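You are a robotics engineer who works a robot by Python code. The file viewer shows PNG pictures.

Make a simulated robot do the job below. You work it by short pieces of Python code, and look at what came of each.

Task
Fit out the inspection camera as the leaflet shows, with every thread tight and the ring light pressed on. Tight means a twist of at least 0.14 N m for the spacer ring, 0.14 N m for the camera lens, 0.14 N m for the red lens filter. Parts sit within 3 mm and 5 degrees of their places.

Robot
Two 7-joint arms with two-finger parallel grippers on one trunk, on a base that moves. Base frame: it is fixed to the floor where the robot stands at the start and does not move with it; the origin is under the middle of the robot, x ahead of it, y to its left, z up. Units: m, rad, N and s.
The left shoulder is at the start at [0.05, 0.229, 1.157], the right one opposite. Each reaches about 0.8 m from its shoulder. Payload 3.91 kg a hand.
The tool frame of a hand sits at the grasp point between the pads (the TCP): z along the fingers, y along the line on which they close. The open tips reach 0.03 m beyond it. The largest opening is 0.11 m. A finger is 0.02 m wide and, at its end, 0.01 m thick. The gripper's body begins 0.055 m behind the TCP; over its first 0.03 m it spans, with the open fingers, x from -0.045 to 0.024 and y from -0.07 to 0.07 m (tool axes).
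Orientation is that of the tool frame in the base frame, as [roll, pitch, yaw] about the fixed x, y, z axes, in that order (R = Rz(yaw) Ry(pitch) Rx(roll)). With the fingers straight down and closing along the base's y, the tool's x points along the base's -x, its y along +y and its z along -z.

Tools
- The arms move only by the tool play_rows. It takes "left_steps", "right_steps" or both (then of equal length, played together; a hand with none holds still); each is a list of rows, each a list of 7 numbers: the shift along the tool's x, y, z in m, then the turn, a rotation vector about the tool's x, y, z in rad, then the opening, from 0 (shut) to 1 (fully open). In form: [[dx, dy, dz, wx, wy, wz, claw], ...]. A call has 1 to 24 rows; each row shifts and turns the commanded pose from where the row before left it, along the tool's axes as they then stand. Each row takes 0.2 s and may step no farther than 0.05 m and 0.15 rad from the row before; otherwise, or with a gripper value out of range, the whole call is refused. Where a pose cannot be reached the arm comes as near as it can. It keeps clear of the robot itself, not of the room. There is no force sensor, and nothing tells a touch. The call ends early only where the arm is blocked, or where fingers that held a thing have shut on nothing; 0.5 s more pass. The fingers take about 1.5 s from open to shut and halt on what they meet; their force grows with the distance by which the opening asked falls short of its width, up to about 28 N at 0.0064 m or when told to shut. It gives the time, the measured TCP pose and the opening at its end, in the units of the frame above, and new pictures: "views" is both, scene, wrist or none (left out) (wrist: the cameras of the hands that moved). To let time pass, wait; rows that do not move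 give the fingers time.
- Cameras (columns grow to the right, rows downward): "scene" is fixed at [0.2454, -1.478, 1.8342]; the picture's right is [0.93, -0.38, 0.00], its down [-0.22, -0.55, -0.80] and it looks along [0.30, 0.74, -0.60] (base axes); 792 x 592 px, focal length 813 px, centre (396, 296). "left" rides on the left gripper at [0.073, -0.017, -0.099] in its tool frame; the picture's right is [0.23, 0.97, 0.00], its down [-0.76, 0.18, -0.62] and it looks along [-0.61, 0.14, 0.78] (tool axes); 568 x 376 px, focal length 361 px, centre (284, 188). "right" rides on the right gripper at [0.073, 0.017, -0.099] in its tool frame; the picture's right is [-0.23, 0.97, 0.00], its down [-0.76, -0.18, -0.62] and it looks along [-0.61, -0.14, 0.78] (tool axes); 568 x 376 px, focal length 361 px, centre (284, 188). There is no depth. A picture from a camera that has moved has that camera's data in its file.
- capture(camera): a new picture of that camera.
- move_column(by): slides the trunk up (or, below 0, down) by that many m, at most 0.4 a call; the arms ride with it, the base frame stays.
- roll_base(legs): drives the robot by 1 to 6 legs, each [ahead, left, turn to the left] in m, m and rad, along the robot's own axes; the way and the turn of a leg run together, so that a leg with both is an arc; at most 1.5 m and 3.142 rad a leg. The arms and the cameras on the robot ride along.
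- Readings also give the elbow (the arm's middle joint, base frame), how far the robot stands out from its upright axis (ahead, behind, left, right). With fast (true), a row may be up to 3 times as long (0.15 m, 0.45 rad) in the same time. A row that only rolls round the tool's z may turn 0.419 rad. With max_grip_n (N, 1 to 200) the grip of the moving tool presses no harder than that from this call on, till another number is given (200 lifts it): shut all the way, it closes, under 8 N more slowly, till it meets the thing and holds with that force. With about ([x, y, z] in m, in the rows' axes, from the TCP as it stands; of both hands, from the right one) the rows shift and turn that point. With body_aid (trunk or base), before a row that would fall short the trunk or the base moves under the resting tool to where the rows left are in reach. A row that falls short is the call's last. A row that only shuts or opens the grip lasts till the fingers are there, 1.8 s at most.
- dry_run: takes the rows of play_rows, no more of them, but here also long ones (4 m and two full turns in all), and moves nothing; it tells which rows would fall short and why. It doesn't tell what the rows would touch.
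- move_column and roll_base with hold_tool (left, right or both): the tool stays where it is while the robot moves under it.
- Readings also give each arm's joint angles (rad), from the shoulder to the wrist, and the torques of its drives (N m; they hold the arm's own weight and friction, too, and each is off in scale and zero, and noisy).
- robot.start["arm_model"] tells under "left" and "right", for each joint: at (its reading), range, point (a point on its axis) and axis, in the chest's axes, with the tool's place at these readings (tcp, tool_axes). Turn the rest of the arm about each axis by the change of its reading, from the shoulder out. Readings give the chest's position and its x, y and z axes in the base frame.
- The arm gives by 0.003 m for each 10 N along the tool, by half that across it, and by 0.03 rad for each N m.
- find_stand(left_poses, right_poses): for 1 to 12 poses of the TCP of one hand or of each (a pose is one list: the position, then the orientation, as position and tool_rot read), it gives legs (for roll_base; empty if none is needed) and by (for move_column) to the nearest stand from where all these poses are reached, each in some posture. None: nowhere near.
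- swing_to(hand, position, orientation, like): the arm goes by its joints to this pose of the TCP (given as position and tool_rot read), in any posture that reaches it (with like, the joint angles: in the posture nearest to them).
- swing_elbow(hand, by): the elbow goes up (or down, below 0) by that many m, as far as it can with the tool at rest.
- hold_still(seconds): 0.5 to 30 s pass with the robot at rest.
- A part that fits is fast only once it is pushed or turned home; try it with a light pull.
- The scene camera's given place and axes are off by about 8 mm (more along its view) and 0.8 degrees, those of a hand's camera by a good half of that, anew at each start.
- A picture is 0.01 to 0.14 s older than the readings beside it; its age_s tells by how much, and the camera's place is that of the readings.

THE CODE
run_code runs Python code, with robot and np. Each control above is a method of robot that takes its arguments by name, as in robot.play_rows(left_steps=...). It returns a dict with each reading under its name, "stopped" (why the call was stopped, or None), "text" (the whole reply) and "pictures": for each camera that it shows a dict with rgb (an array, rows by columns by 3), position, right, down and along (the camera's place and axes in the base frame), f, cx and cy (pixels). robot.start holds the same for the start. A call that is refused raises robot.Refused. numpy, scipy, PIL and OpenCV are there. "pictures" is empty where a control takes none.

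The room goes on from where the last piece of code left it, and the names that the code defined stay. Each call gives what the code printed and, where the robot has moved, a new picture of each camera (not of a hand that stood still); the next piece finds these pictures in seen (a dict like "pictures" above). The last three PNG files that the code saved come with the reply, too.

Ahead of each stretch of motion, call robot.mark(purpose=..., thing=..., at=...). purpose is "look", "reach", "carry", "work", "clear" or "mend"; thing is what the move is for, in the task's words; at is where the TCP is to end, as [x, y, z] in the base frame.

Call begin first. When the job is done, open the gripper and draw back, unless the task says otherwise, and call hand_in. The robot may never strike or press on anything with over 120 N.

Request:
begin()

```text
The code runs in /workdir/runs/start0.
time_s: 0.0
left_position: [0.5357, 0.2122, 1.2841]
left_tool_rot: [-3.141, 0.0, -3.14]
left_grip_width: 0.1097
left_joint angles: [2.379, -0.332, 2.234, 0.771, -2.325, -1.901, -0.307]
left_joint torques: [11.22, 2.07, -3.64, -3.29, 0.03, -0.07, 0.03]
left_elbow: [0.264, 0.1434, 1.3634]
right_position: [0.3229, -0.1426, 1.1669]
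right_tool_rot: [-3.14, -0.001, -3.139]
right_grip_width: 0.11
right_joint angles: [1.944, 0.723, -1.271, 2.058, -1.042, 1.895, -1.676]
right_joint torques: [8.89, -0.6, 5.23, -2.54, 0.06, 0.0, 0.11]
right_elbow: [0.2741, -0.4228, 1.2509]
trunk travel left (down, up): [-0.377, 0.126]
robot x, y, heading: [0.002, 0.0022, 0.003]
stands out: [0.581, 0.295, 0.295, 0.486]
chest position: [0.0001, -0.0, 1.157]
chest axes: [[1.0, 0.0, 0.0], [0.0, 1.0, 0.0], [0.0, 0.0, 1.0]]
at 0 s; pictures: scene, right, left
```

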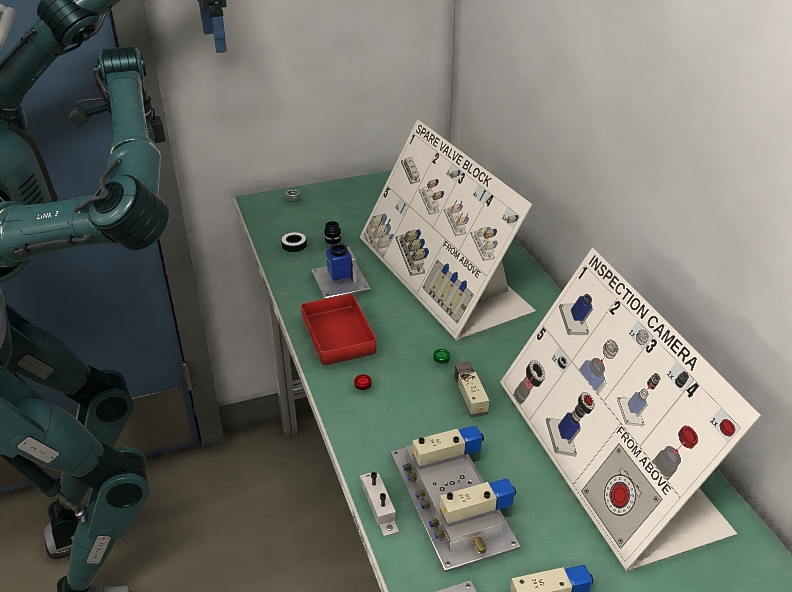

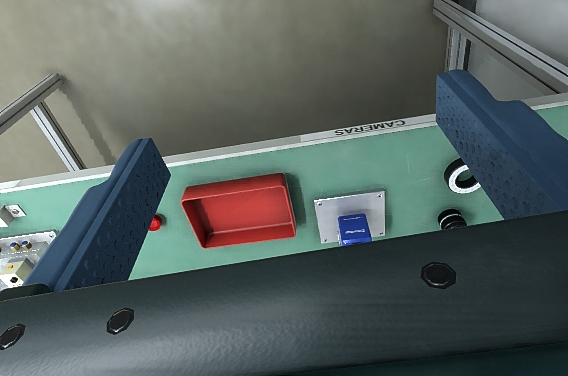

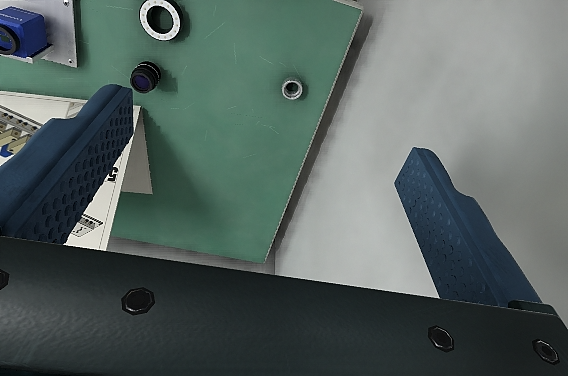

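```python
from PIL import Image
import cv2, json
S=robot.start
print(S.keys())
print(S['arm_model'])
for k,p in S['pictures'].items():
    print(k,{a:b for a,b in p.items() if a!='rgb'})
def crop(rgb,box,s,name):
    im=Image.fromarray(np.asarray(rgb).astype(np.uint8)).crop(box); im=im.resize((int(im.width*s),int(im.height*s)),Image.LANCZOS); im.save(name)
sc=S['pictures']['scene']['rgb']
crop(sc,(490,240,770,580),4,'a.png')
crop(sc,(260,170,500,420),5,'b.png')
```

```text
dict_keys(['stopped', 'text', 'time_s', 'left_position', 'left_tool_rot', 'left_grip_width', 'left_joint angles', 'left_joint torques', 'left_elbow', 'right_position', 'right_tool_rot', 'right_grip_width', 'right_joint angles', 'right_joint torques', 'right_elbow', 'trunk travel left (down, up)', 'robot x, y, heading', 'stands out', 'chest position', 'chest axes', 'pictures', 'arm_model'])
{'left': {'at': [2.37888, -0.33214, 2.23332, 0.77126, -2.32495, -1.89979, -0.30718], 'range': [[-1.15192, 2.96706], [-0.40143, 2.56563], [-2.56563, 2.56563], [0.03491, 2.51327], [-2.86234, 2.86234], [-2.00713, 2.00713], [-3.00197, 3.00197]], 'point': [[0.05, 0.1646, 0.0], [0.05, 0.229, 0.0], [0.1107, 0.1987, 0.0636], [0.2649, 0.1428, 0.2071], [0.3517, 0.155, 0.2511], [0.5357, 0.2133, 0.317], [0.5358, 0.2133, 0.262]], 'axis': [[0.0, -1.0, 0.0], [-0.7229, 0.0, 0.6909], [-0.6532, 0.3261, -0.6834], [-0.4314, 0.5814, 0.6898], [-0.9021, -0.2857, -0.3234], [0.302, -0.9533, -0.0002], [-0.0002, -0.0002, 1.0]], 'slides': [False, False, False, False, False, False, False], 'tcp': [0.5358, 0.2133, 0.127], 'tool_axes': [[-1.0, 0.0004, -0.0002], [0.0004, 1.0, 0.0002], [0.0002, 0.0002, -1.0]]}, 'right': {'at': [1.94395, 0.72309, -1.27077, 2.05705, -1.04231, 1.89578, -1.67534], 'range': [[-1.15192, 2.96706], [-0.40143, 2.56563], [-2.56563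, 2.56563], [0.03491, 2.51327], [-2.86234, 2.86234], [-2.00713, 2.00713], [-3.00197, 3.00197]], 'point': [[0.05, -0.1646, 0.0], [0.05, -0.229, 0.0], [0.1149, -0.2905, 0.0254], [0.2761, -0.4198, 0.0948], [0.3024, -0.3343, 0.135], [0.3226, -0.1421, 0.2002], [0.3226, -0.1421, 0.1452]], 'axis': [[0.0, -1.0, 0.0], [0.3645, 0.0, -0.9312], [0.6982, -0.6617, 0.2733], [-0.5303, -0.2216, 0.8183], [0.0989, 0.9425, 0.3193], [-0.9945, 0.1043, 0.0], [0.0, 0.0, -1.0]], 'slides': [False, False, False, False, False, False, False], 'tcp': [0.3226, -0.1421, 0.0102], 'tool_axes': [[-1.0, 0.0, 0.0], [0.0, 1.0, 0.0], [0.0, 0.0, -1.0]]}}
scene {'position': array([ 0.2454, -1.478 ,  1.8342]), 'right': array([ 0.9265, -0.3763,  0.    ]), 'down': array([-0.2248, -0.5536, -0.8018]), 'along': array([ 0.3017,  0.7429, -0.5976]), 'f': 813.3, 'cx': 396.0, 'cy': 296.0, 'age_s': 0.082}
right {'position': array([ 0.2508, -0.1247,  1.2657]), 'right': array([2.263e-01, 9.740e-01, 5.000e-04]), 'down': array([ 0.7622, -0.1773,  0.6225]), 'along': array([ 0.6065, -0.1405, -0.7826]), 'f': 360.9, 'cx': 284.0, 'cy': 188.0, 'age_s': 0.034}
left {'position': array([0.4633, 0.1971, 1.3834]), 'right': array([-2.255e-01,  9.742e-01,  3.000e-04]), 'down': array([0.7617, 0.1762, 0.6235]), 'along': array([ 0.6073,  0.1408, -0.7818]), 'f': 360.9, 'cx': 284.0, 'cy': 188.0, 'age_s': 0.015}
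at 0 s; pictures: a.png, b.png
```

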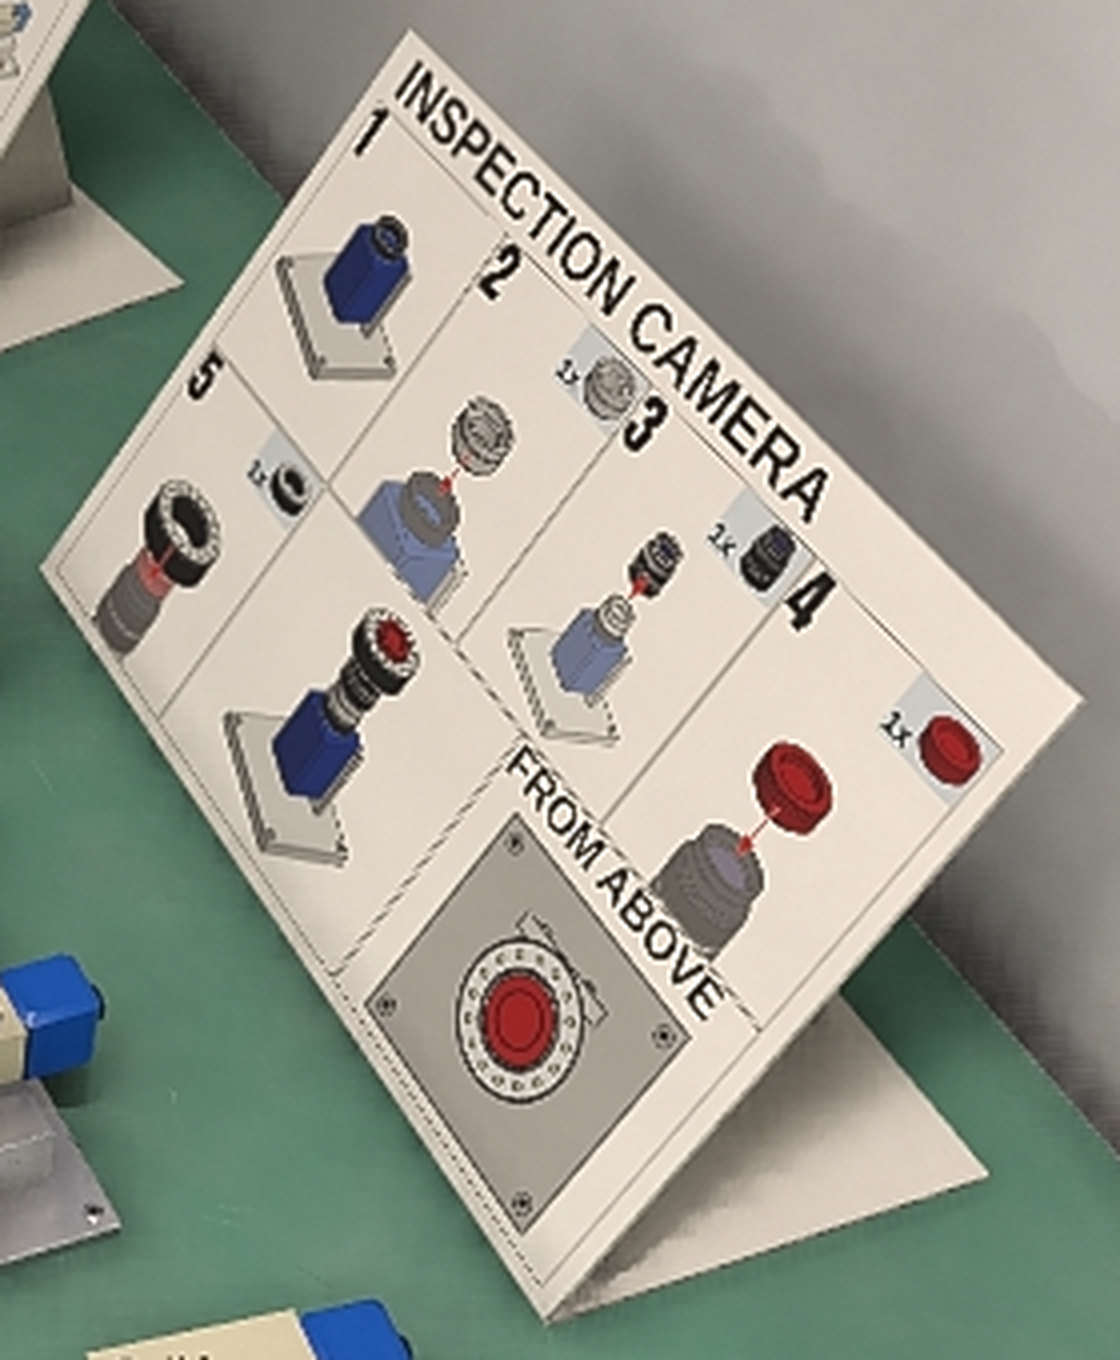

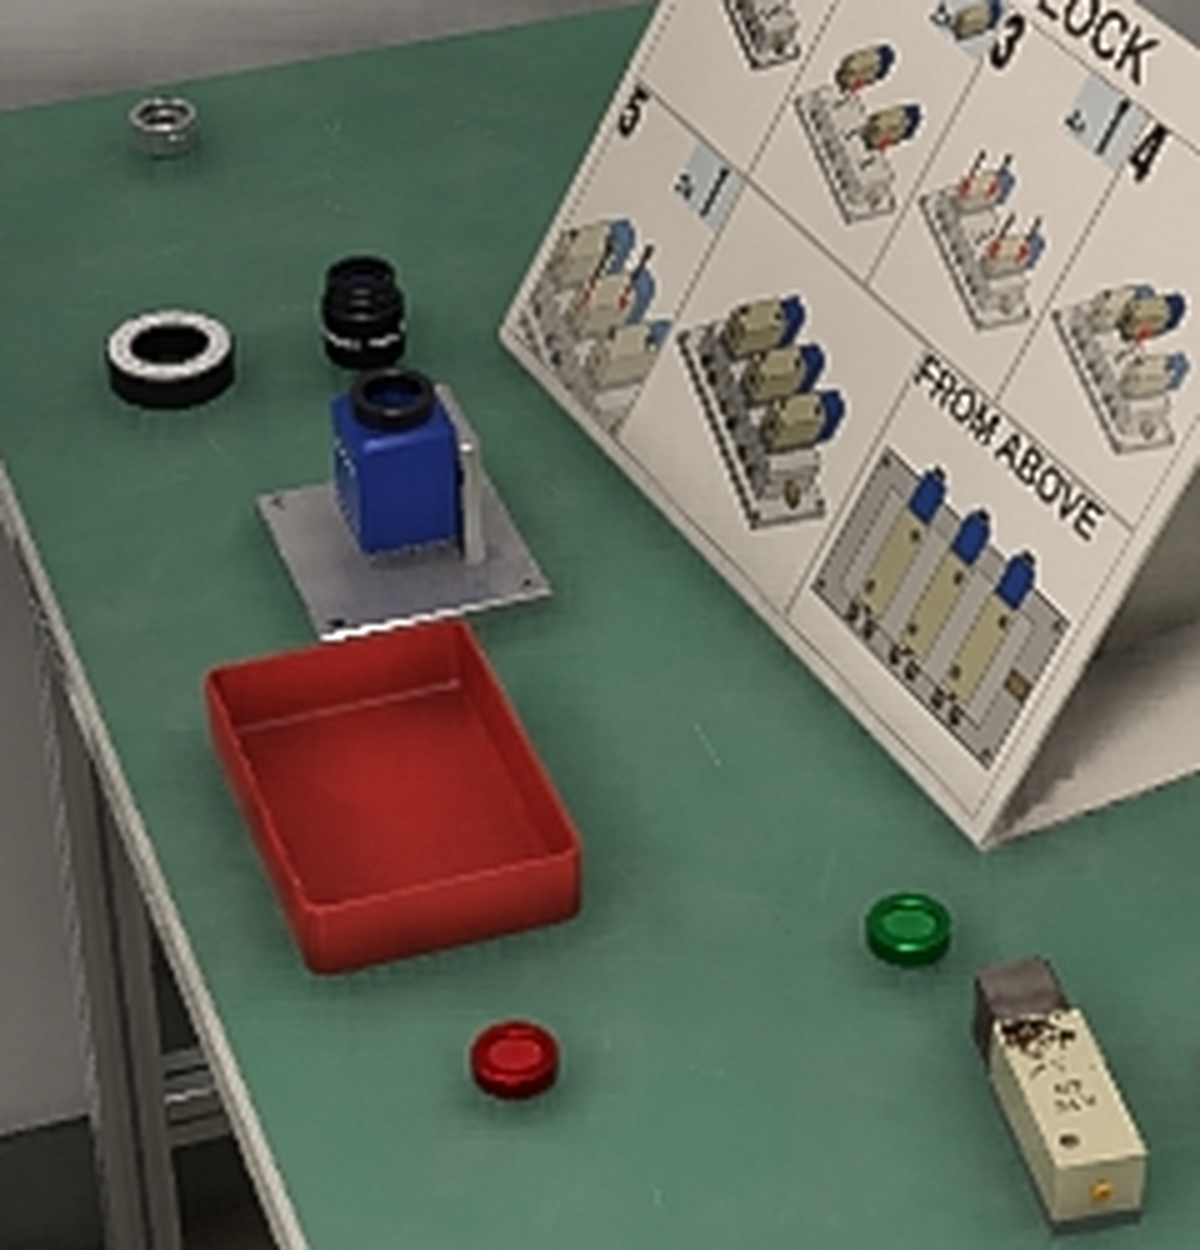

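```python
def cap(cam,n=4):
    ps=[robot.capture(camera=cam)['pictures'][cam] for i in range(n)]
    p=dict(ps[-1]); p['rgb']=np.mean([q['rgb'].astype(float) for q in ps],0).round().astype(np.uint8); return p
P0={c:cap(c) for c in ('scene','left','right')}
src=np.float32([[592,247],[761,414.5],[627,570],[500,382]]); W,H=1500,1100
M=cv2.getPerspectiveTransform(src,np.float32([[0,0],[W,0],[W,H],[0,H]]))
Image.fromarray(cv2.warpPerspective(P0['scene']['rgb'],M,(W,H),flags=cv2.INTER_CUBIC)).save('a.png')
crop(P0['left']['rgb'],(0,0,340,140),4.5,'b.png')
crop(P0['right']['rgb'],(290,130,520,260),6,'c.png')
```

```text
at 0 s; pictures: a.png, b.png, c.png
```

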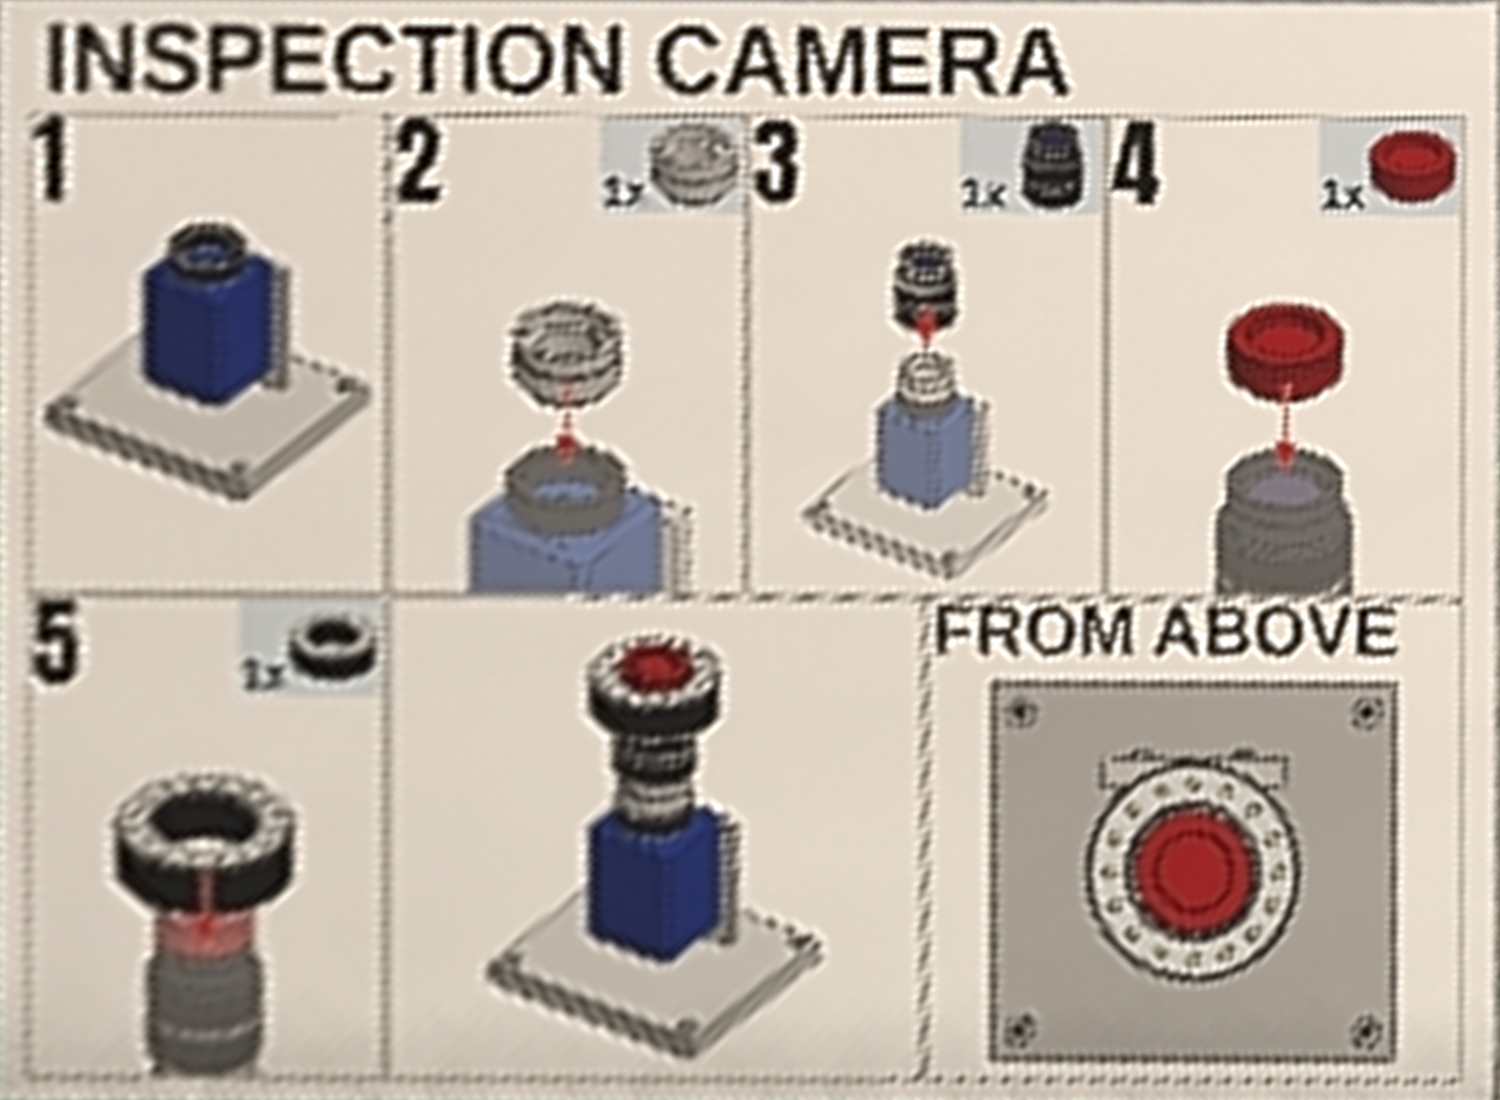

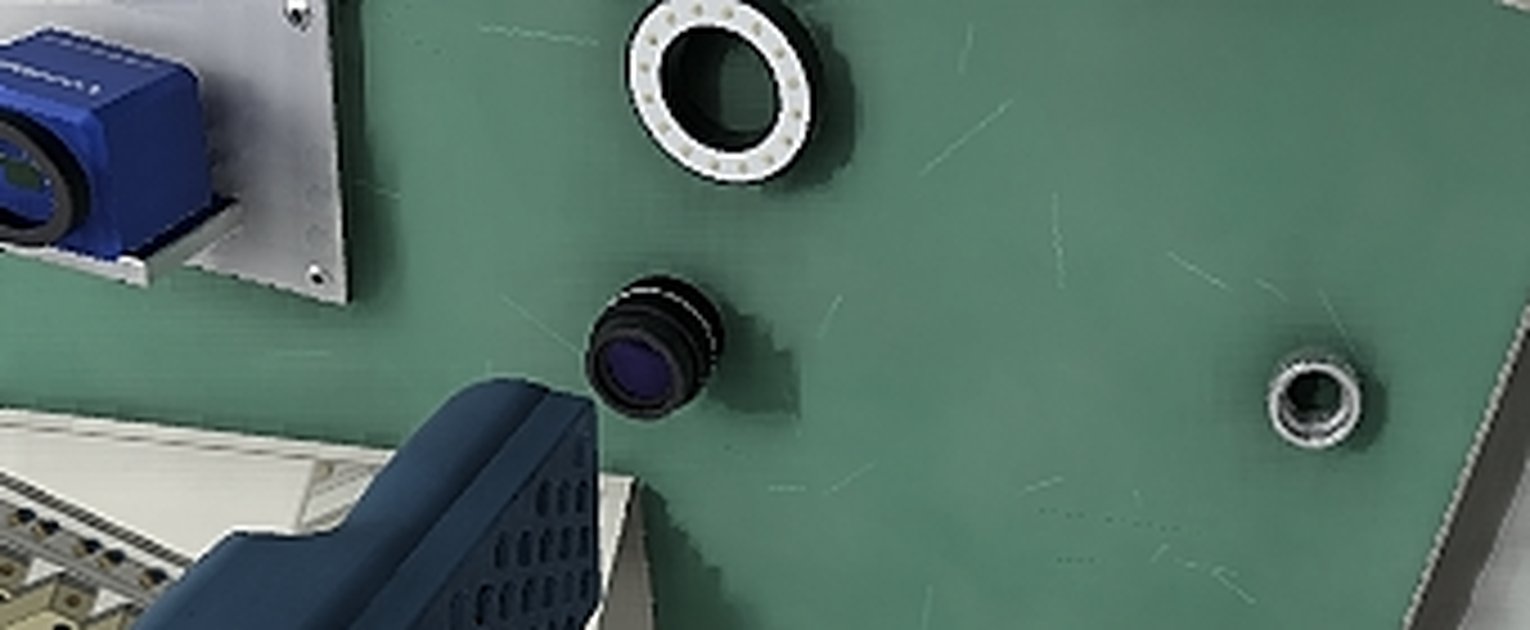

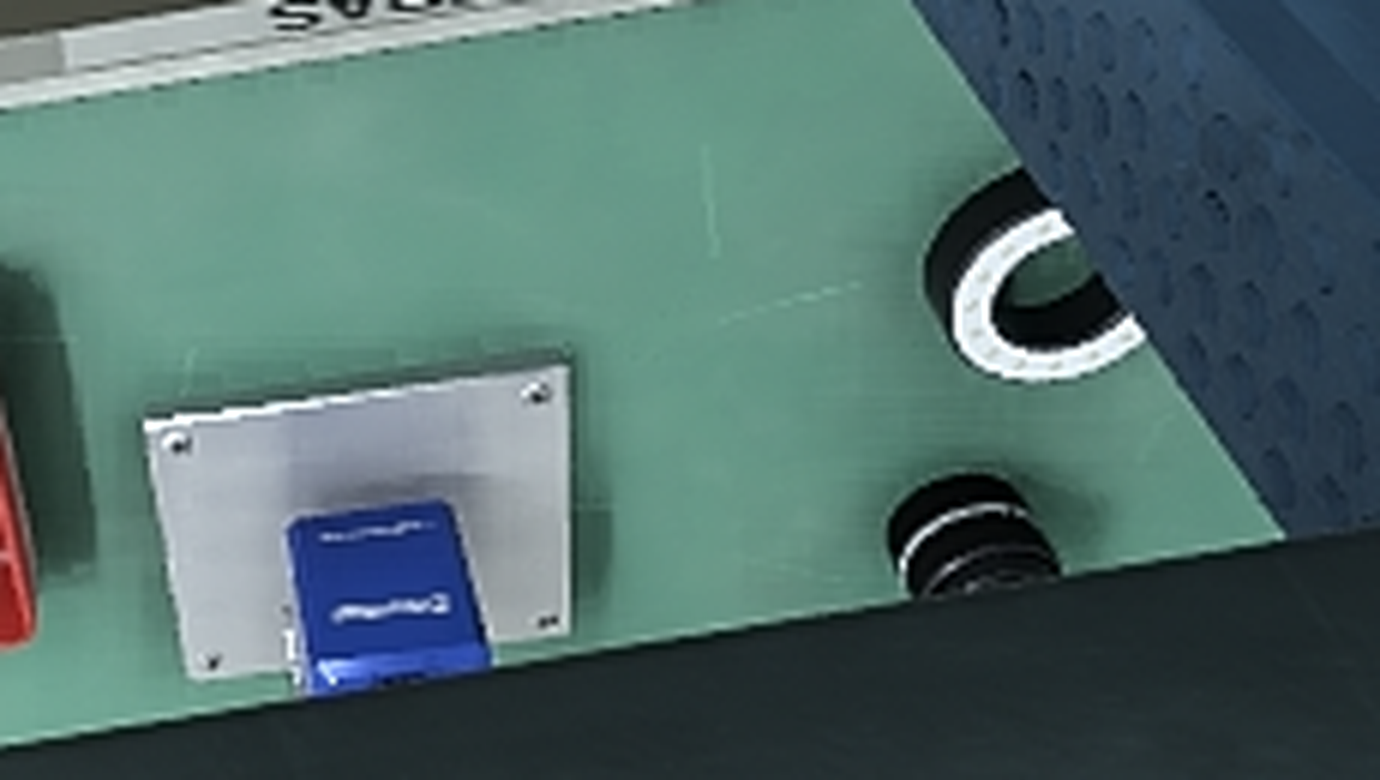

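```python
from scipy.spatial.transform import Rotation as Rot
from scipy.optimize import least_squares
np.set_printoptions(precision=4,suppress=True,linewidth=160)
def ray(p,u,v):
    d=p['along']+p['right']*(u-p['cx'])/p['f']+p['down']*(v-p['cy'])/p['f']; return np.array(p['position']),d/np.linalg.norm(d)
def tri(*obs):
    A=np.zeros((3,3));b=np.zeros(3);rs=[ray(*o) for o in obs]
    for o,d in rs:
        m=np.eye(3)-np.outer(d,d);A+=m;b+=m@o
    x=np.linalg.solve(A,b); return x,[round(float(np.linalg.norm(np.cross(x-o,d))),4) for o,d in rs]
def onz(p,u,v,z):
    o,d=ray(p,u,v); return o+d*(z-o[2])/d[2]
def proj(p,X):
    X=np.asarray(X)-p['position']; z=X@p['along']; return np.stack([p['cx']+p['f']*(X@p['right'])/z,p['cy']+p['f']*(X@p['down'])/z],-1)
s=lambda x,y:(P0['scene'],260+x/5,170+y/5)
l=lambda x,y:(P0['left'],x/4.5,y/4.5)
r=lambda x,y:(P0['right'],290+x/6,130+y/6)
print('screw near left',tri(s(279,501),l(298,14),r(538,392)),tri(l(298,14),r(538,392)))
print('screw far left',tri(l(318,274),r(547,620)))
print('screw near right',tri(s(337,624),r(178,443)))
print('screw far right',tri(s(528,582),r(212,661)))
print('ring top',tri(s(170,343),l(721,88),r(1060,293)))
print('lens top',tri(s(360,277),l(637,370)))
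print('spacer top',tri(s(163,115),l(1314,404)))
print('mount top',tri(s(393,392),l(8,178)))
print('red',tri(s(515,1048),(P0['right'],154,223)))
for z in (0.84,0.85,0.86): print(onz(*s(515,1048),z),onz(*s(908,920),z),onz(*s(985,850),z),onz(*s(500,337),z),onz(*l(637,480),z))
```

```text
screw near left (array([ 0.6351, -0.0671,  0.8292]), [0.0082, 0.0075, 0.0071]) (array([ 0.6336, -0.0641,  0.8397]), [0.005, 0.005])
screw far left (array([ 0.7142, -0.0672,  0.8431]), [0.0045, 0.0045])
screw near right (array([ 0.631 , -0.1566,  0.8231]), [0.0062, 0.0062])
screw far right (array([ 0.7142, -0.1609,  0.8254]), [0.0063, 0.0063])
ring top (array([0.6247, 0.0606, 0.837 ]), [0.0083, 0.0068, 0.006])
lens top (array([0.7109, 0.0383, 0.8618]), [0.0074, 0.0074])
spacer top (array([0.6825, 0.2628, 0.8342]), [0.0082, 0.0082])
mount top (array([ 0.6733, -0.1208,  0.9047]), [0.0062, 0.0062])
red (array([ 0.6085, -0.4336,  0.8257]), [0.0056, 0.0056])
[ 0.5977 -0.4527  0.84  ] [ 0.758 -0.442  0.84 ] [ 0.8023 -0.4159  0.84  ] [ 0.7553 -0.0057  0.84  ] [0.7724 0.0301 0.84  ]
[ 0.5942 -0.4631  0.85  ] [ 0.7529 -0.4524  0.85  ] [ 0.7967 -0.4266  0.85  ] [ 0.7502 -0.0205  0.85  ] [0.7667 0.0332 0.85  ]
[ 0.5907 -0.4734  0.86  ] [ 0.7477 -0.4628  0.86  ] [ 0.7911 -0.4373  0.86  ] [ 0.7451 -0.0353  0.86  ] [0.761  0.0363 0.86  ]
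at 0 s; pictures: none, as the robot has not moved
```

```python
sc=P0['scene']
for uv in [(236,198),(300,368),(386,590)]: print(onz(sc,*uv,0.82))
for uv in [(165,163),(435,121),(0,190)]: print(onz(P0['right'],*uv,0.82))
# card top corners (assume over the same y as bottom corners)
def ony(p,u,v,y):
    o,d=ray(p,u,v); return o+d*(y-o[1])/d[1]
print(onz(sc,360,237,.82),onz(sc,457,340,.82),ony(sc,418,120,0.035),ony(sc,533,203,-0.38))
print('knee',ony(sc,148,480,-0.15),ony(sc,132,400,0.12))
AM=S['arm_model']
def fk(hand,q):
    m=AM[hand]; T=np.eye(4); pts=[]
    for i in range(7):
        a=np.array(m['axis'][i]);a/=np.linalg.norm(a);p=np.array(m['point'][i])
        pts.append(T[:3,:3]@p+T[:3,3])
        R=Rot.from_rotvec(a*(q[i]-m['at'][i])).as_matrix(); A=np.eye(4);A[:3,:3]=R;A[:3,3]=p-R@p; T=T@A
    return T[:3,:3]@np.array(m['tcp'])+T[:3,3], T[:3,:3]@np.array(m['tool_axes']).T, np.array(pts)
RD=np.diag([-1.,1,-1])
def Rpsi(psi): return Rot.from_euler('z',psi).as_matrix()@RD
def rpy(R): return Rot.from_matrix(R).as_euler('xyz').tolist()
def pose(p,psi): return list(map(float,p))+rpy(Rpsi(psi))
print(robot.find_stand(left_poses=[pose((.683,.263,.855),0),pose((.711,.04,.87),0),pose((.625,.06,.855),0),pose((.673,-.115,.93),0),pose((.673,-.115,1.03),0)],right_poses=[pose((.608,-.434,.855),0),pose((.673,-.115,.99),0)])['text'])
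# dry run with the places as they would be after rolling (0.19,-0.10)
def longrows(p0,R0,wps):
    rows=[];p=np.array(p0);R=R0
    for q,dpsi in wps:
        d=R.T@(np.array(q)-p); rows.append([*map(float,d),0,0,-dpsi,0.5]); p=np.array(q); R=Rot.from_euler('z',dpsi).as_matrix()@R
    return rows
o=robot.dry_run(left_steps=longrows(S['left_position'],RD,[((.493,.363,.95),0.5),((.493,.363,.855),0),((.493,.363,.98),0),((.483,-.015,.98),1.5),((.483,-.015,.93),0),((.483,-.015,.93),-2.8),((.483,-.015,.93),-2.8)]))
print(o)
```

```text
[0.542  0.3108 0.82  ]
[ 0.507 -0.358  0.82 ]
[ 0.4843 -0.8524  0.82  ]
[ 0.5093 -0.3672  0.82  ]
[0.5286 0.0242 0.82  ]
[ 0.4982 -0.6438  0.82  ]
[0.7662 0.0256 0.82  ] [ 0.8135 -0.3946  0.82  ] [0.9117 0.035  1.0816] [ 0.9601 -0.38    1.0864]
knee [ 0.188  -0.15    0.4217] [0.1895 0.12   0.4256]
legs: [[0.225, -0.075, 0.0]]
by: 0.0
{'stopped': None, 'text': "left hand would fall short: row 4, 5, 6, 7 (row 4: the arm would meet the robot's body; short by 0.312 m and 1.239 rad; another posture of the arm reaches the last pose; with body_aid the robot looks for a place from which the rows are in reach)", 'left hand would fall short': "row 4, 5, 6, 7 (row 4: the arm would meet the robot's body; short by 0.312 m and 1.239 rad; another posture of the arm reaches the last pose; with body_aid the robot looks for a place from which the rows are in reach)", 'pictures': {}}
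at 0 s; pictures: scene
```

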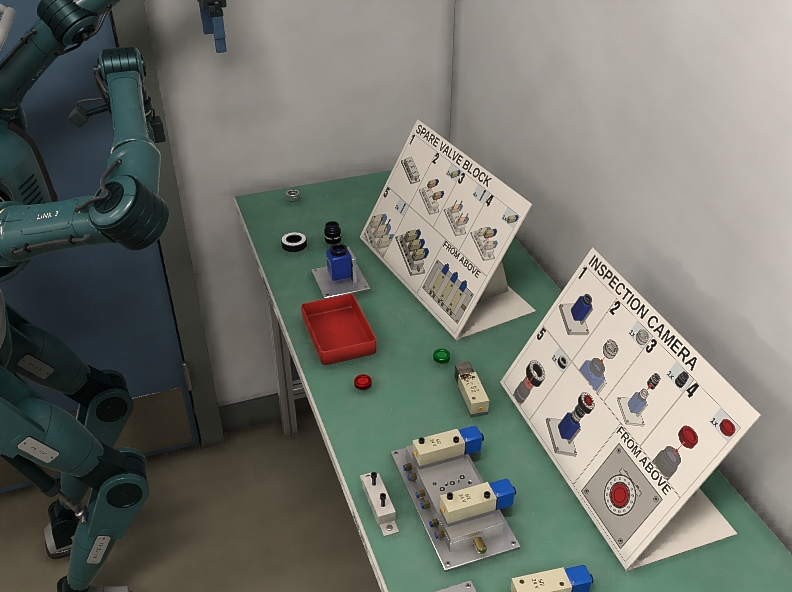

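```python
def ik(hand,p,R,q0,w=1e-3):
    rg=np.array(AM[hand]['range'])
    def f(q):
        a,B,_=fk(hand,q); return np.r_[a-p,0.3*Rot.from_matrix(B@R.T).as_rotvec(),w*(q-q0)]
    r_=least_squares(f,np.clip(q0,rg[:,0]+.021,rg[:,1]-.021),bounds=(rg[:,0]+.02,rg[:,1]-.02),max_nfev=60); return r_.x,np.linalg.norm(r_.fun[:6])
rng=np.random.default_rng(0)
ch=np.array([0.2,-0.1,1.157])
for name,p in [('spacer',(.683,.263,.855)),('mount',(.673,-.115,.94)),('top',(.673,-.115,1.03))]:
    rg=np.array(AM['left']['range']); out=[]
    for i in range(25):
        q,e=ik('left',np.array(p)-ch,RD,rng.uniform(rg[:,0],rg[:,1]))
        if e<1e-3: out.append((q,fk('left',q)[2][3]))
    print(name)
    for q,e in sorted(out,key=lambda t:(np.sign(t[0][5]),t[1][1])): print(q.round(2),e.round(3))
```

```text
spacer
[ 1.68 -0.37  2.09  1.53 -1.71 -1.1  -1.1 ] [0.344 0.133 0.023]
[ 1.95 -0.13  2.55  1.53 -2.18 -0.75 -0.94] [0.343 0.2   0.099]
[ 0.54  0.55 -0.16  1.54  0.61 -1.99  0.13] [ 0.203  0.389 -0.218]
[ 0.54  0.55 -0.16  1.54  0.61 -1.99  0.13] [ 0.203  0.389 -0.218]
[ 0.63  0.78 -0.48  1.53  0.93 -1.81  0.32] [ 0.199  0.44  -0.173]
[ 0.73  0.88 -0.68  1.53  1.06 -1.71  0.39] [ 0.2    0.459 -0.145]
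[ 0.92  0.98 -0.99  1.53  1.22 -1.57  0.45] [ 0.205  0.477 -0.105]
[ 0.97 -0.38  1.08  1.53  2.14  1.76  2.18] [ 0.299  0.13  -0.158]
[ 1.95 -0.13  2.55  1.53  0.96  0.75  2.2 ] [0.343 0.201 0.099]
[ 0.64  0.79 -0.5   1.53 -2.2   1.8  -2.82] [ 0.199  0.442 -0.17 ]
[ 1.61  1.01 -1.98  1.53 -1.54  1.19 -2.63] [ 0.23   0.482 -0.002]
[ 1.04  1.02 -1.18  1.53 -1.84  1.49 -2.67] [ 0.209  0.483 -0.083]
mount
[ 1.95  0.03 -2.19  1.42  2.1  -1.08  1.13] [0.342 0.222 0.105]
[ 1.08  0.04 -0.97  1.42  0.94 -1.99  1.09] [ 0.329  0.225 -0.137]
[ 1.75  0.13 -1.9   1.42  1.79 -1.3   1.22] [0.356 0.252 0.048]
[ 1.66  0.16 -1.77  1.42  1.69 -1.4   1.24] [0.358 0.259 0.023]
[ 1.64  0.16 -1.75  1.42  1.67 -1.41  1.24] [0.359 0.259 0.018]
[ 1.51  0.17 -1.58  1.42  1.52 -1.54  1.25] [ 0.358  0.263 -0.018]
[ 1.73  0.14 -1.87  1.42 -1.37  1.32 -1.91] [0.357 0.253 0.043]
[ 1.72  0.14 -1.86  1.42 -1.38  1.34 -1.91] [0.357 0.254 0.039]
top
[ 1.37  0.08 -1.08  1.4   1.27 -1.99  1.2 ] [ 0.356  0.237 -0.053]
[ 1.37  0.08 -1.08  1.4   1.27 -1.99  1.2 ] [ 0.356  0.237 -0.053]
[ 1.37  0.08 -1.08  1.4   1.27 -1.99  1.2 ] [ 0.356  0.237 -0.053]
[ 1.37  0.08 -1.08  1.4   1.27 -1.99  1.2 ] [ 0.356  0.237 -0.053]
[ 1.37  0.08 -1.08  1.4   1.27 -1.99  1.2 ] [ 0.356  0.237 -0.053]
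[ 1.47  0.13 -1.23  1.4   1.41 -1.87  1.23] [ 0.359  0.25  -0.023]
[ 1.92  0.14 -1.85  1.4   1.96 -1.42  1.18] [0.342 0.253 0.102]
[ 2.2  -0.01 -2.26  1.4  -0.75  1.15 -2.15] [0.308 0.211 0.172]
[ 1.9   0.15 -1.82  1.4  -1.22  1.44 -1.95] [0.345 0.255 0.095]
[ 1.85  0.16 -1.75  1.4  -1.28  1.49 -1.94] [0.348 0.258 0.082]
at 0 s; pictures: none, as the robot has not moved
```

```python
robot.mark(purpose='reach',thing='spacer ring',at=[0.683,0.263,0.96])
o=robot.roll_base(legs=[[0.2,-0.09,0.0]])
print(o['text'])
V=[]  # views with hand poses
def addview(p,cam,o,tag):
    p=dict(p);p['cam']=cam;p['tag']=tag
    if cam!='scene':
        p['tp']=np.array(o[cam+'_position']);p['tR']=Rot.from_euler('xyz',o[cam+'_tool_rot']).as_matrix();p['gw']=o[cam+'_grip_width']
    V.append(p);return p
for c in P0: addview(P0[c],c,S,'start')
pr=addview(cap('right'),'right',o,'rolled'); pl=addview(cap('left'),'left',o,'rolled')
print(robot.capture(camera='left').keys())
for p in V[1:]:
    print(p['cam'],p['tR'].T@(p['position']-p['tp']),p['tR'].T@p['right'],p['tR'].T@p['along'])
crop(pr['rgb'],(0,0,568,376),2.5,'a.png')
```

```text
time_s: 3.0
left_position: [0.7412, 0.1206, 1.2841]
left_tool_rot: [-3.14, 0.002, 3.138]
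left_grip_width: 0.1097
left_joint angles: [2.461, -0.25, 2.545, 0.771, -2.583, -1.824, -0.213]
left_joint torques: [10.3, 1.11, -2.99, -4.32, 0.02, -0.1, 0.03]
left_elbow: [0.4596, 0.0734, 1.3829]
right_position: [0.5269, -0.2334, 1.1664]
right_tool_rot: [3.141, 0.001, 3.139]
right_grip_width: 0.11
right_joint angles: [1.944, 0.723, -1.271, 2.058, -1.042, 1.895, -1.676]
right_joint torques: [9.03, -0.81, 5.2, -2.56, 0.07, 0.02, 0.09]
right_elbow: [0.4784, -0.5115, 1.2529]
trunk travel left (down, up): [-0.377, 0.126]
robot x, y, heading: [0.2089, -0.0951, -0.01]
stands out: [0.581, 0.295, 0.295, 0.486]
chest position: [0.2049, -0.0918, 1.1572]
chest axes: [[1.0, -0.003, -0.0003], [0.003, 1.0, 0.0001], [0.0003, -0.0001, 1.0]]
dict_keys(['stopped', 'text', 'taken', 'pictures'])
left [ 0.0724 -0.015  -0.0993] [ 0.2239  0.9746 -0.0009] [-0.6075  0.1403  0.7817]
right [ 0.0722  0.0179 -0.0988] [-0.2288  0.9734 -0.0023] [-0.6069 -0.1408  0.7822]
right [ 0.0707  0.0164 -0.0992] [-0.2285  0.9735  0.0004] [-0.6053 -0.1424  0.7832]
left [ 0.072  -0.0163 -0.0982] [ 0.2278  0.9738 -0.0026] [-0.605   0.1436  0.7831]
at 3 s; pictures: scene, right, left, a.png
```

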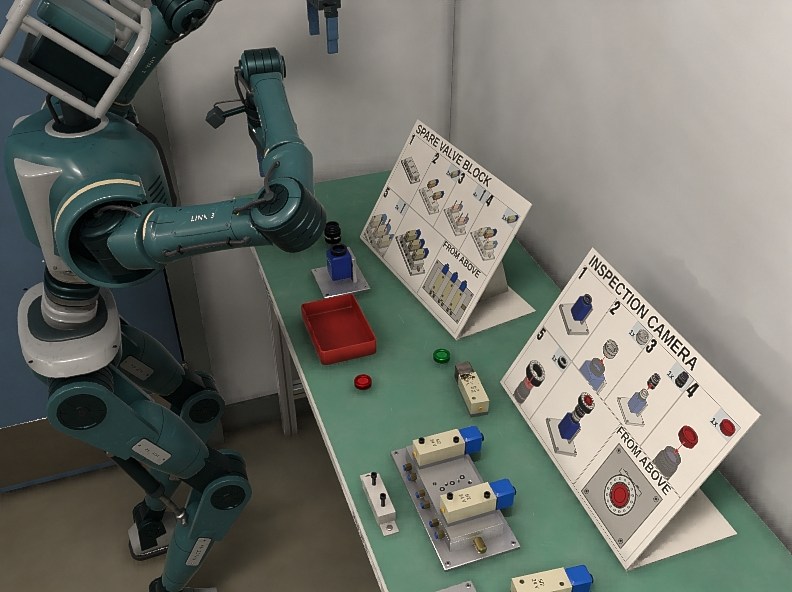

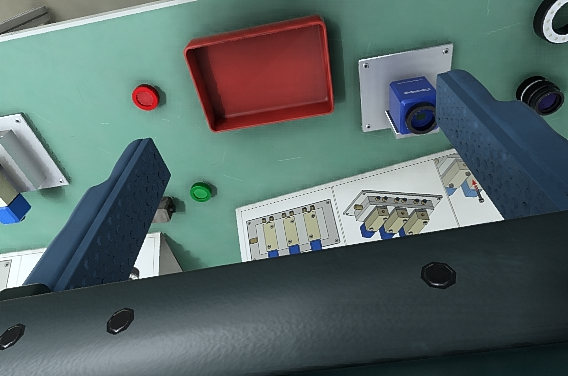

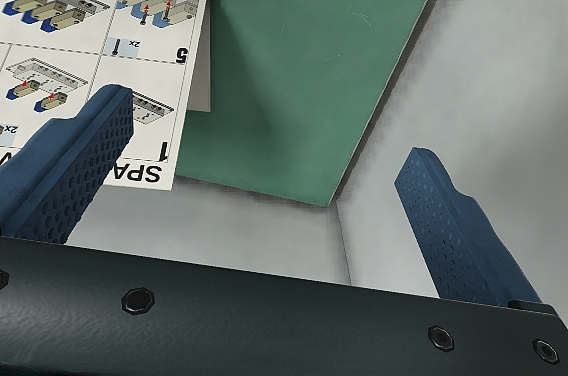

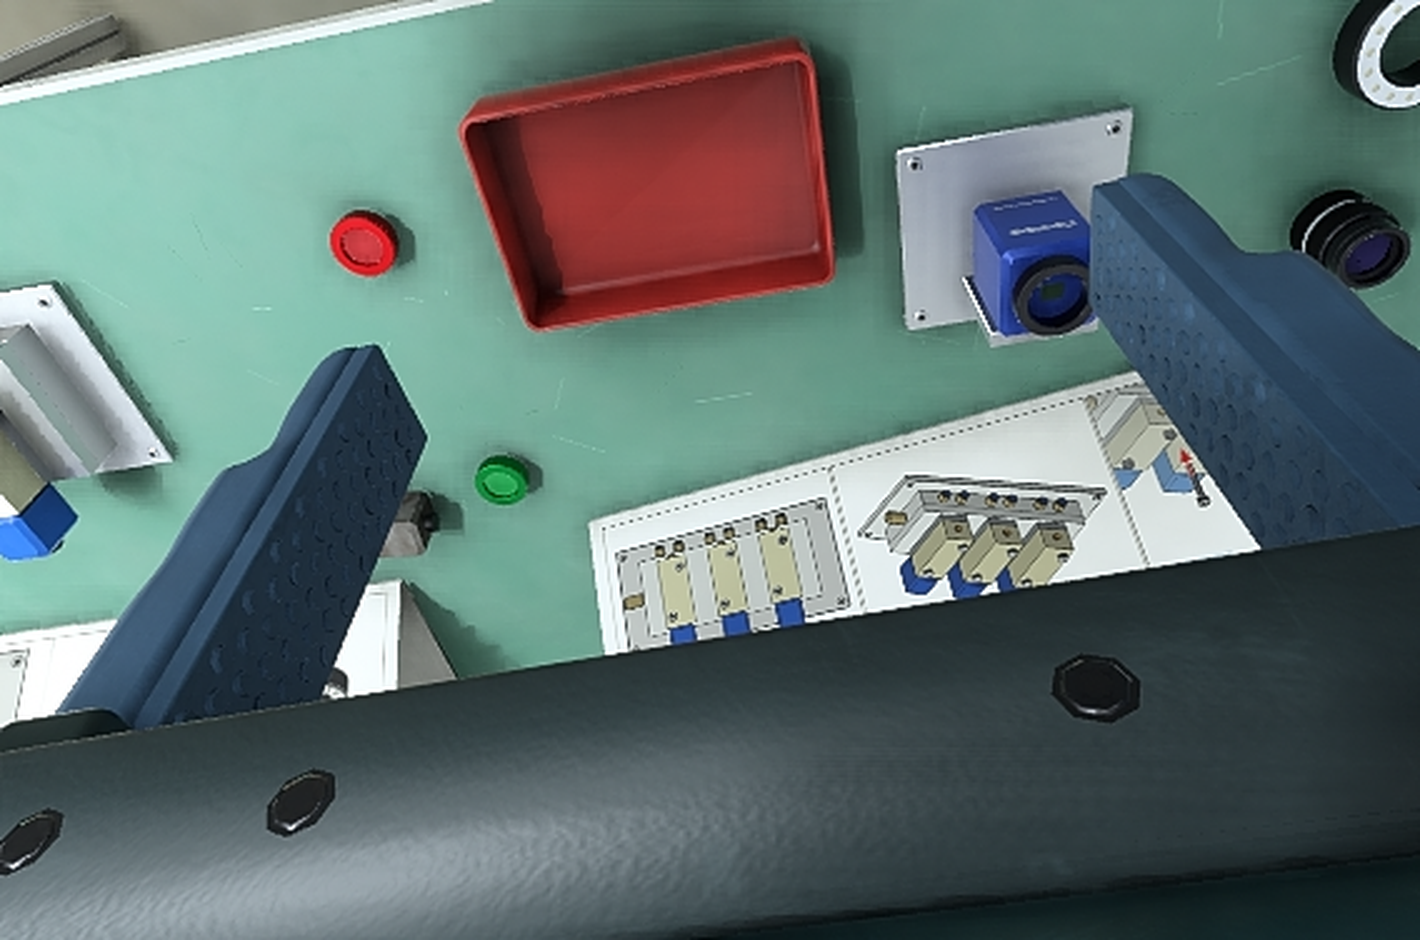

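```python
ch=np.array(o['chest position'])
q,e=ik('left',np.array([.683,.263,.945])-ch,Rpsi(0.2),np.array([1.45,1.03,-1.6,1.53,1.5,-1.4,0.7]));print(q,e,fk('left',q)[2][3])
robot.mark(purpose='reach',thing='spacer ring',at=[0.683,0.263,0.945])
o=robot.swing_to(hand='left',position=[.683,.263,.945],orientation=rpy(Rpsi(0.2)),like=q.tolist())
print(o['text'])
def look(cam,o,tag,n=4):
    p=addview(cap(cam,n),cam,o,tag); p['o']={k:v for k,v in o.items() if k not in('pictures','text')}; return p
pl=look('left',o,'over spacer')
crop(pl['rgb'],(0,0,568,376),2.5,'a.png')
```

```text
[ 1.5225  1.0861 -1.5755  1.6337  1.5453 -1.5247  0.7483] 9.261765096931714e-07 [ 0.2119  0.494  -0.0078]
time_s: 9.8
left_position: [0.7938, 0.0771, 1.3031]
left_tool_rot: [-2.059, 0.662, -2.136]
left_grip_width: 0.1097
left_joint angles: [1.581, 0.665, -0.843, 1.735, 0.904, -1.372, 1.484]
left_joint torques: [10.15, 0.41, 5.22, 0.42, -0.54, 0.46, 0.04]
left_elbow: [0.5099, 0.3174, 1.1717]
right_position: [0.5273, -0.2342, 1.1674]
right_tool_rot: [3.14, 0.001, 3.139]
right_grip_width: 0.11
right_joint angles: [1.943, 0.723, -1.271, 2.058, -1.044, 1.895, -1.676]
right_joint torques: [8.44, -0.7, 5.11, -2.44, 0.04, 0.0, 0.12]
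right_elbow: [0.4784, -0.5115, 1.2529]
trunk travel left (down, up): [-0.377, 0.126]
robot x, y, heading: [0.2093, -0.0953, -0.01]
stands out: [0.624, 0.295, 0.482, 0.487]
chest position: [0.2041, -0.0918, 1.1576]
chest axes: [[1.0, -0.0028, 0.0002], [0.0028, 1.0, 0.0009], [-0.0002, -0.0009, 1.0]]
stopped (left hand): the arm was blocked; the commanded pose is now the measured one
at 10 s; pictures: scene, left, a.png
```

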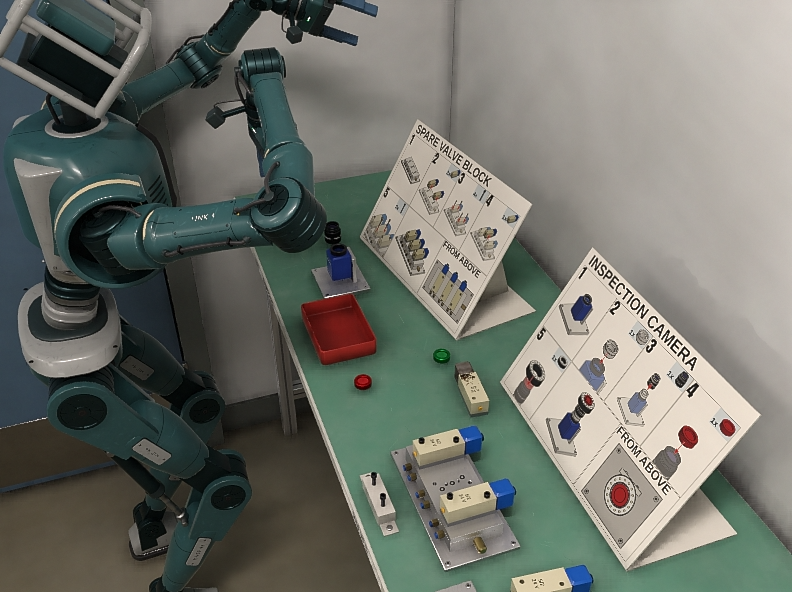

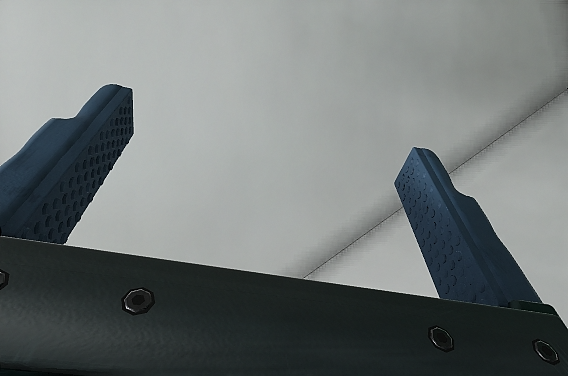

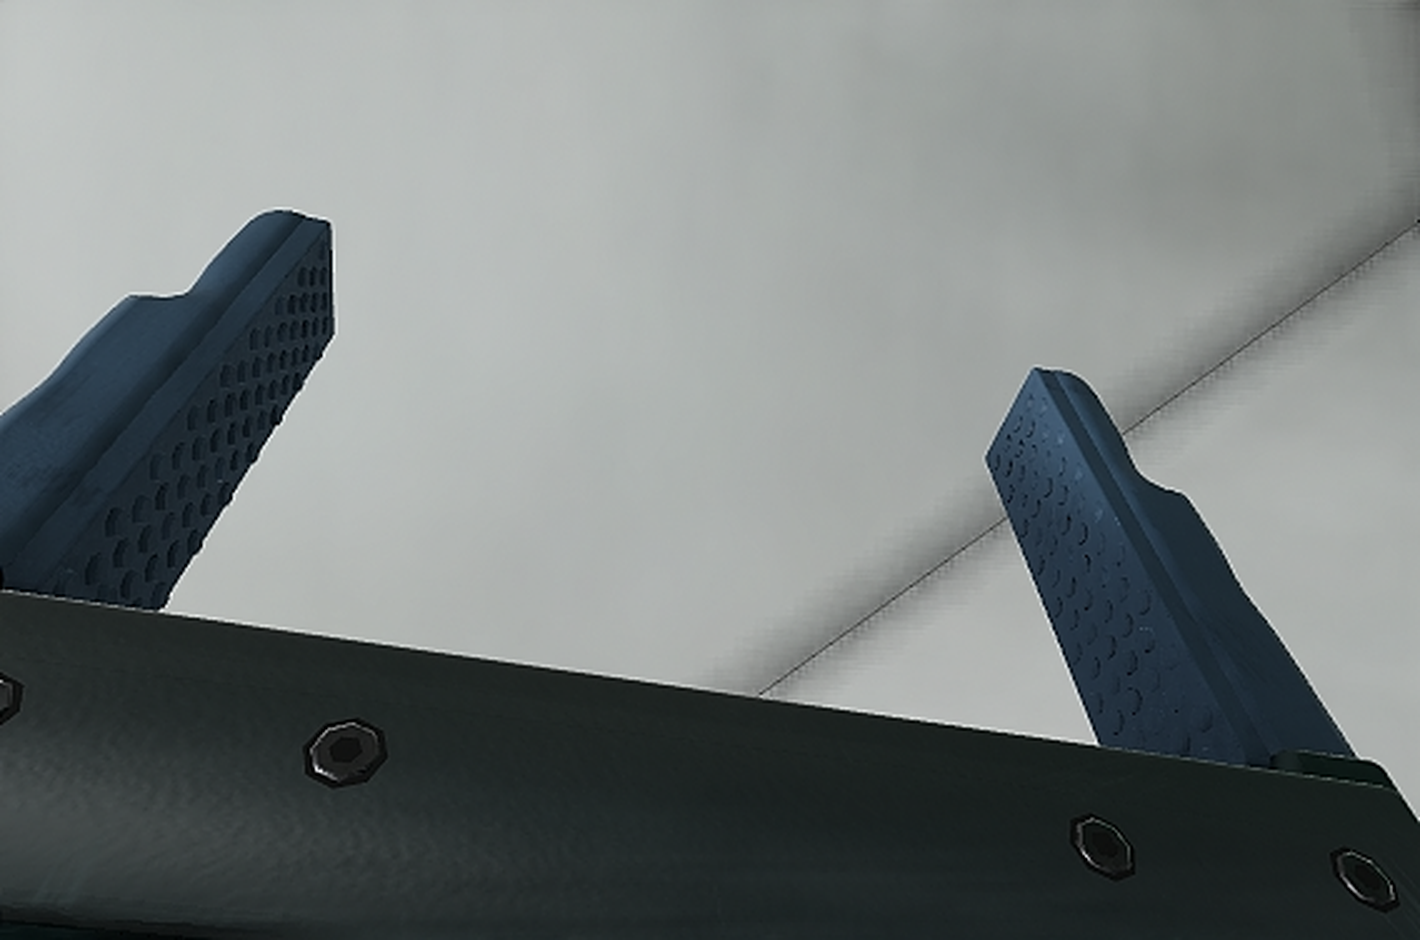

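```python
for uv in [(222,432),(270,421)]: print('wall foot',onz(sc,*uv,0.0))
print('wall foot right cam',onz(P0['right'],470,75,0.0))
# room corner: scene ray vs left-camera rays, in plan
def plan_x(a,b):
    (o1,d1),(o2,d2)=ray(*a),ray(*b); t=np.linalg.solve(np.c_[d1[:2],-d2[:2]],(o2-o1)[:2]); return (o1+t[0]*d1)[:2]
print(plan_x((sc,453,60),(P0['left'],275,262)),plan_x((sc,453,60),(V[4],345,250)))
ps=cap('scene'); crop(ps['rgb'],(80,0,420,220),4,'a.png')
print(o['stands out'],o['left_elbow'])
```

```text
wall foot [0.4106 0.3541 0.    ]
wall foot [0.5599 0.3442 0.    ]
wall foot right cam [0.8783 0.4154 0.    ]
[1.1358 0.3306] [1.1343 0.3274]
[0.624, 0.295, 0.482, 0.487] [0.5099, 0.3174, 1.1717]
at 10 s; pictures: a.png
```

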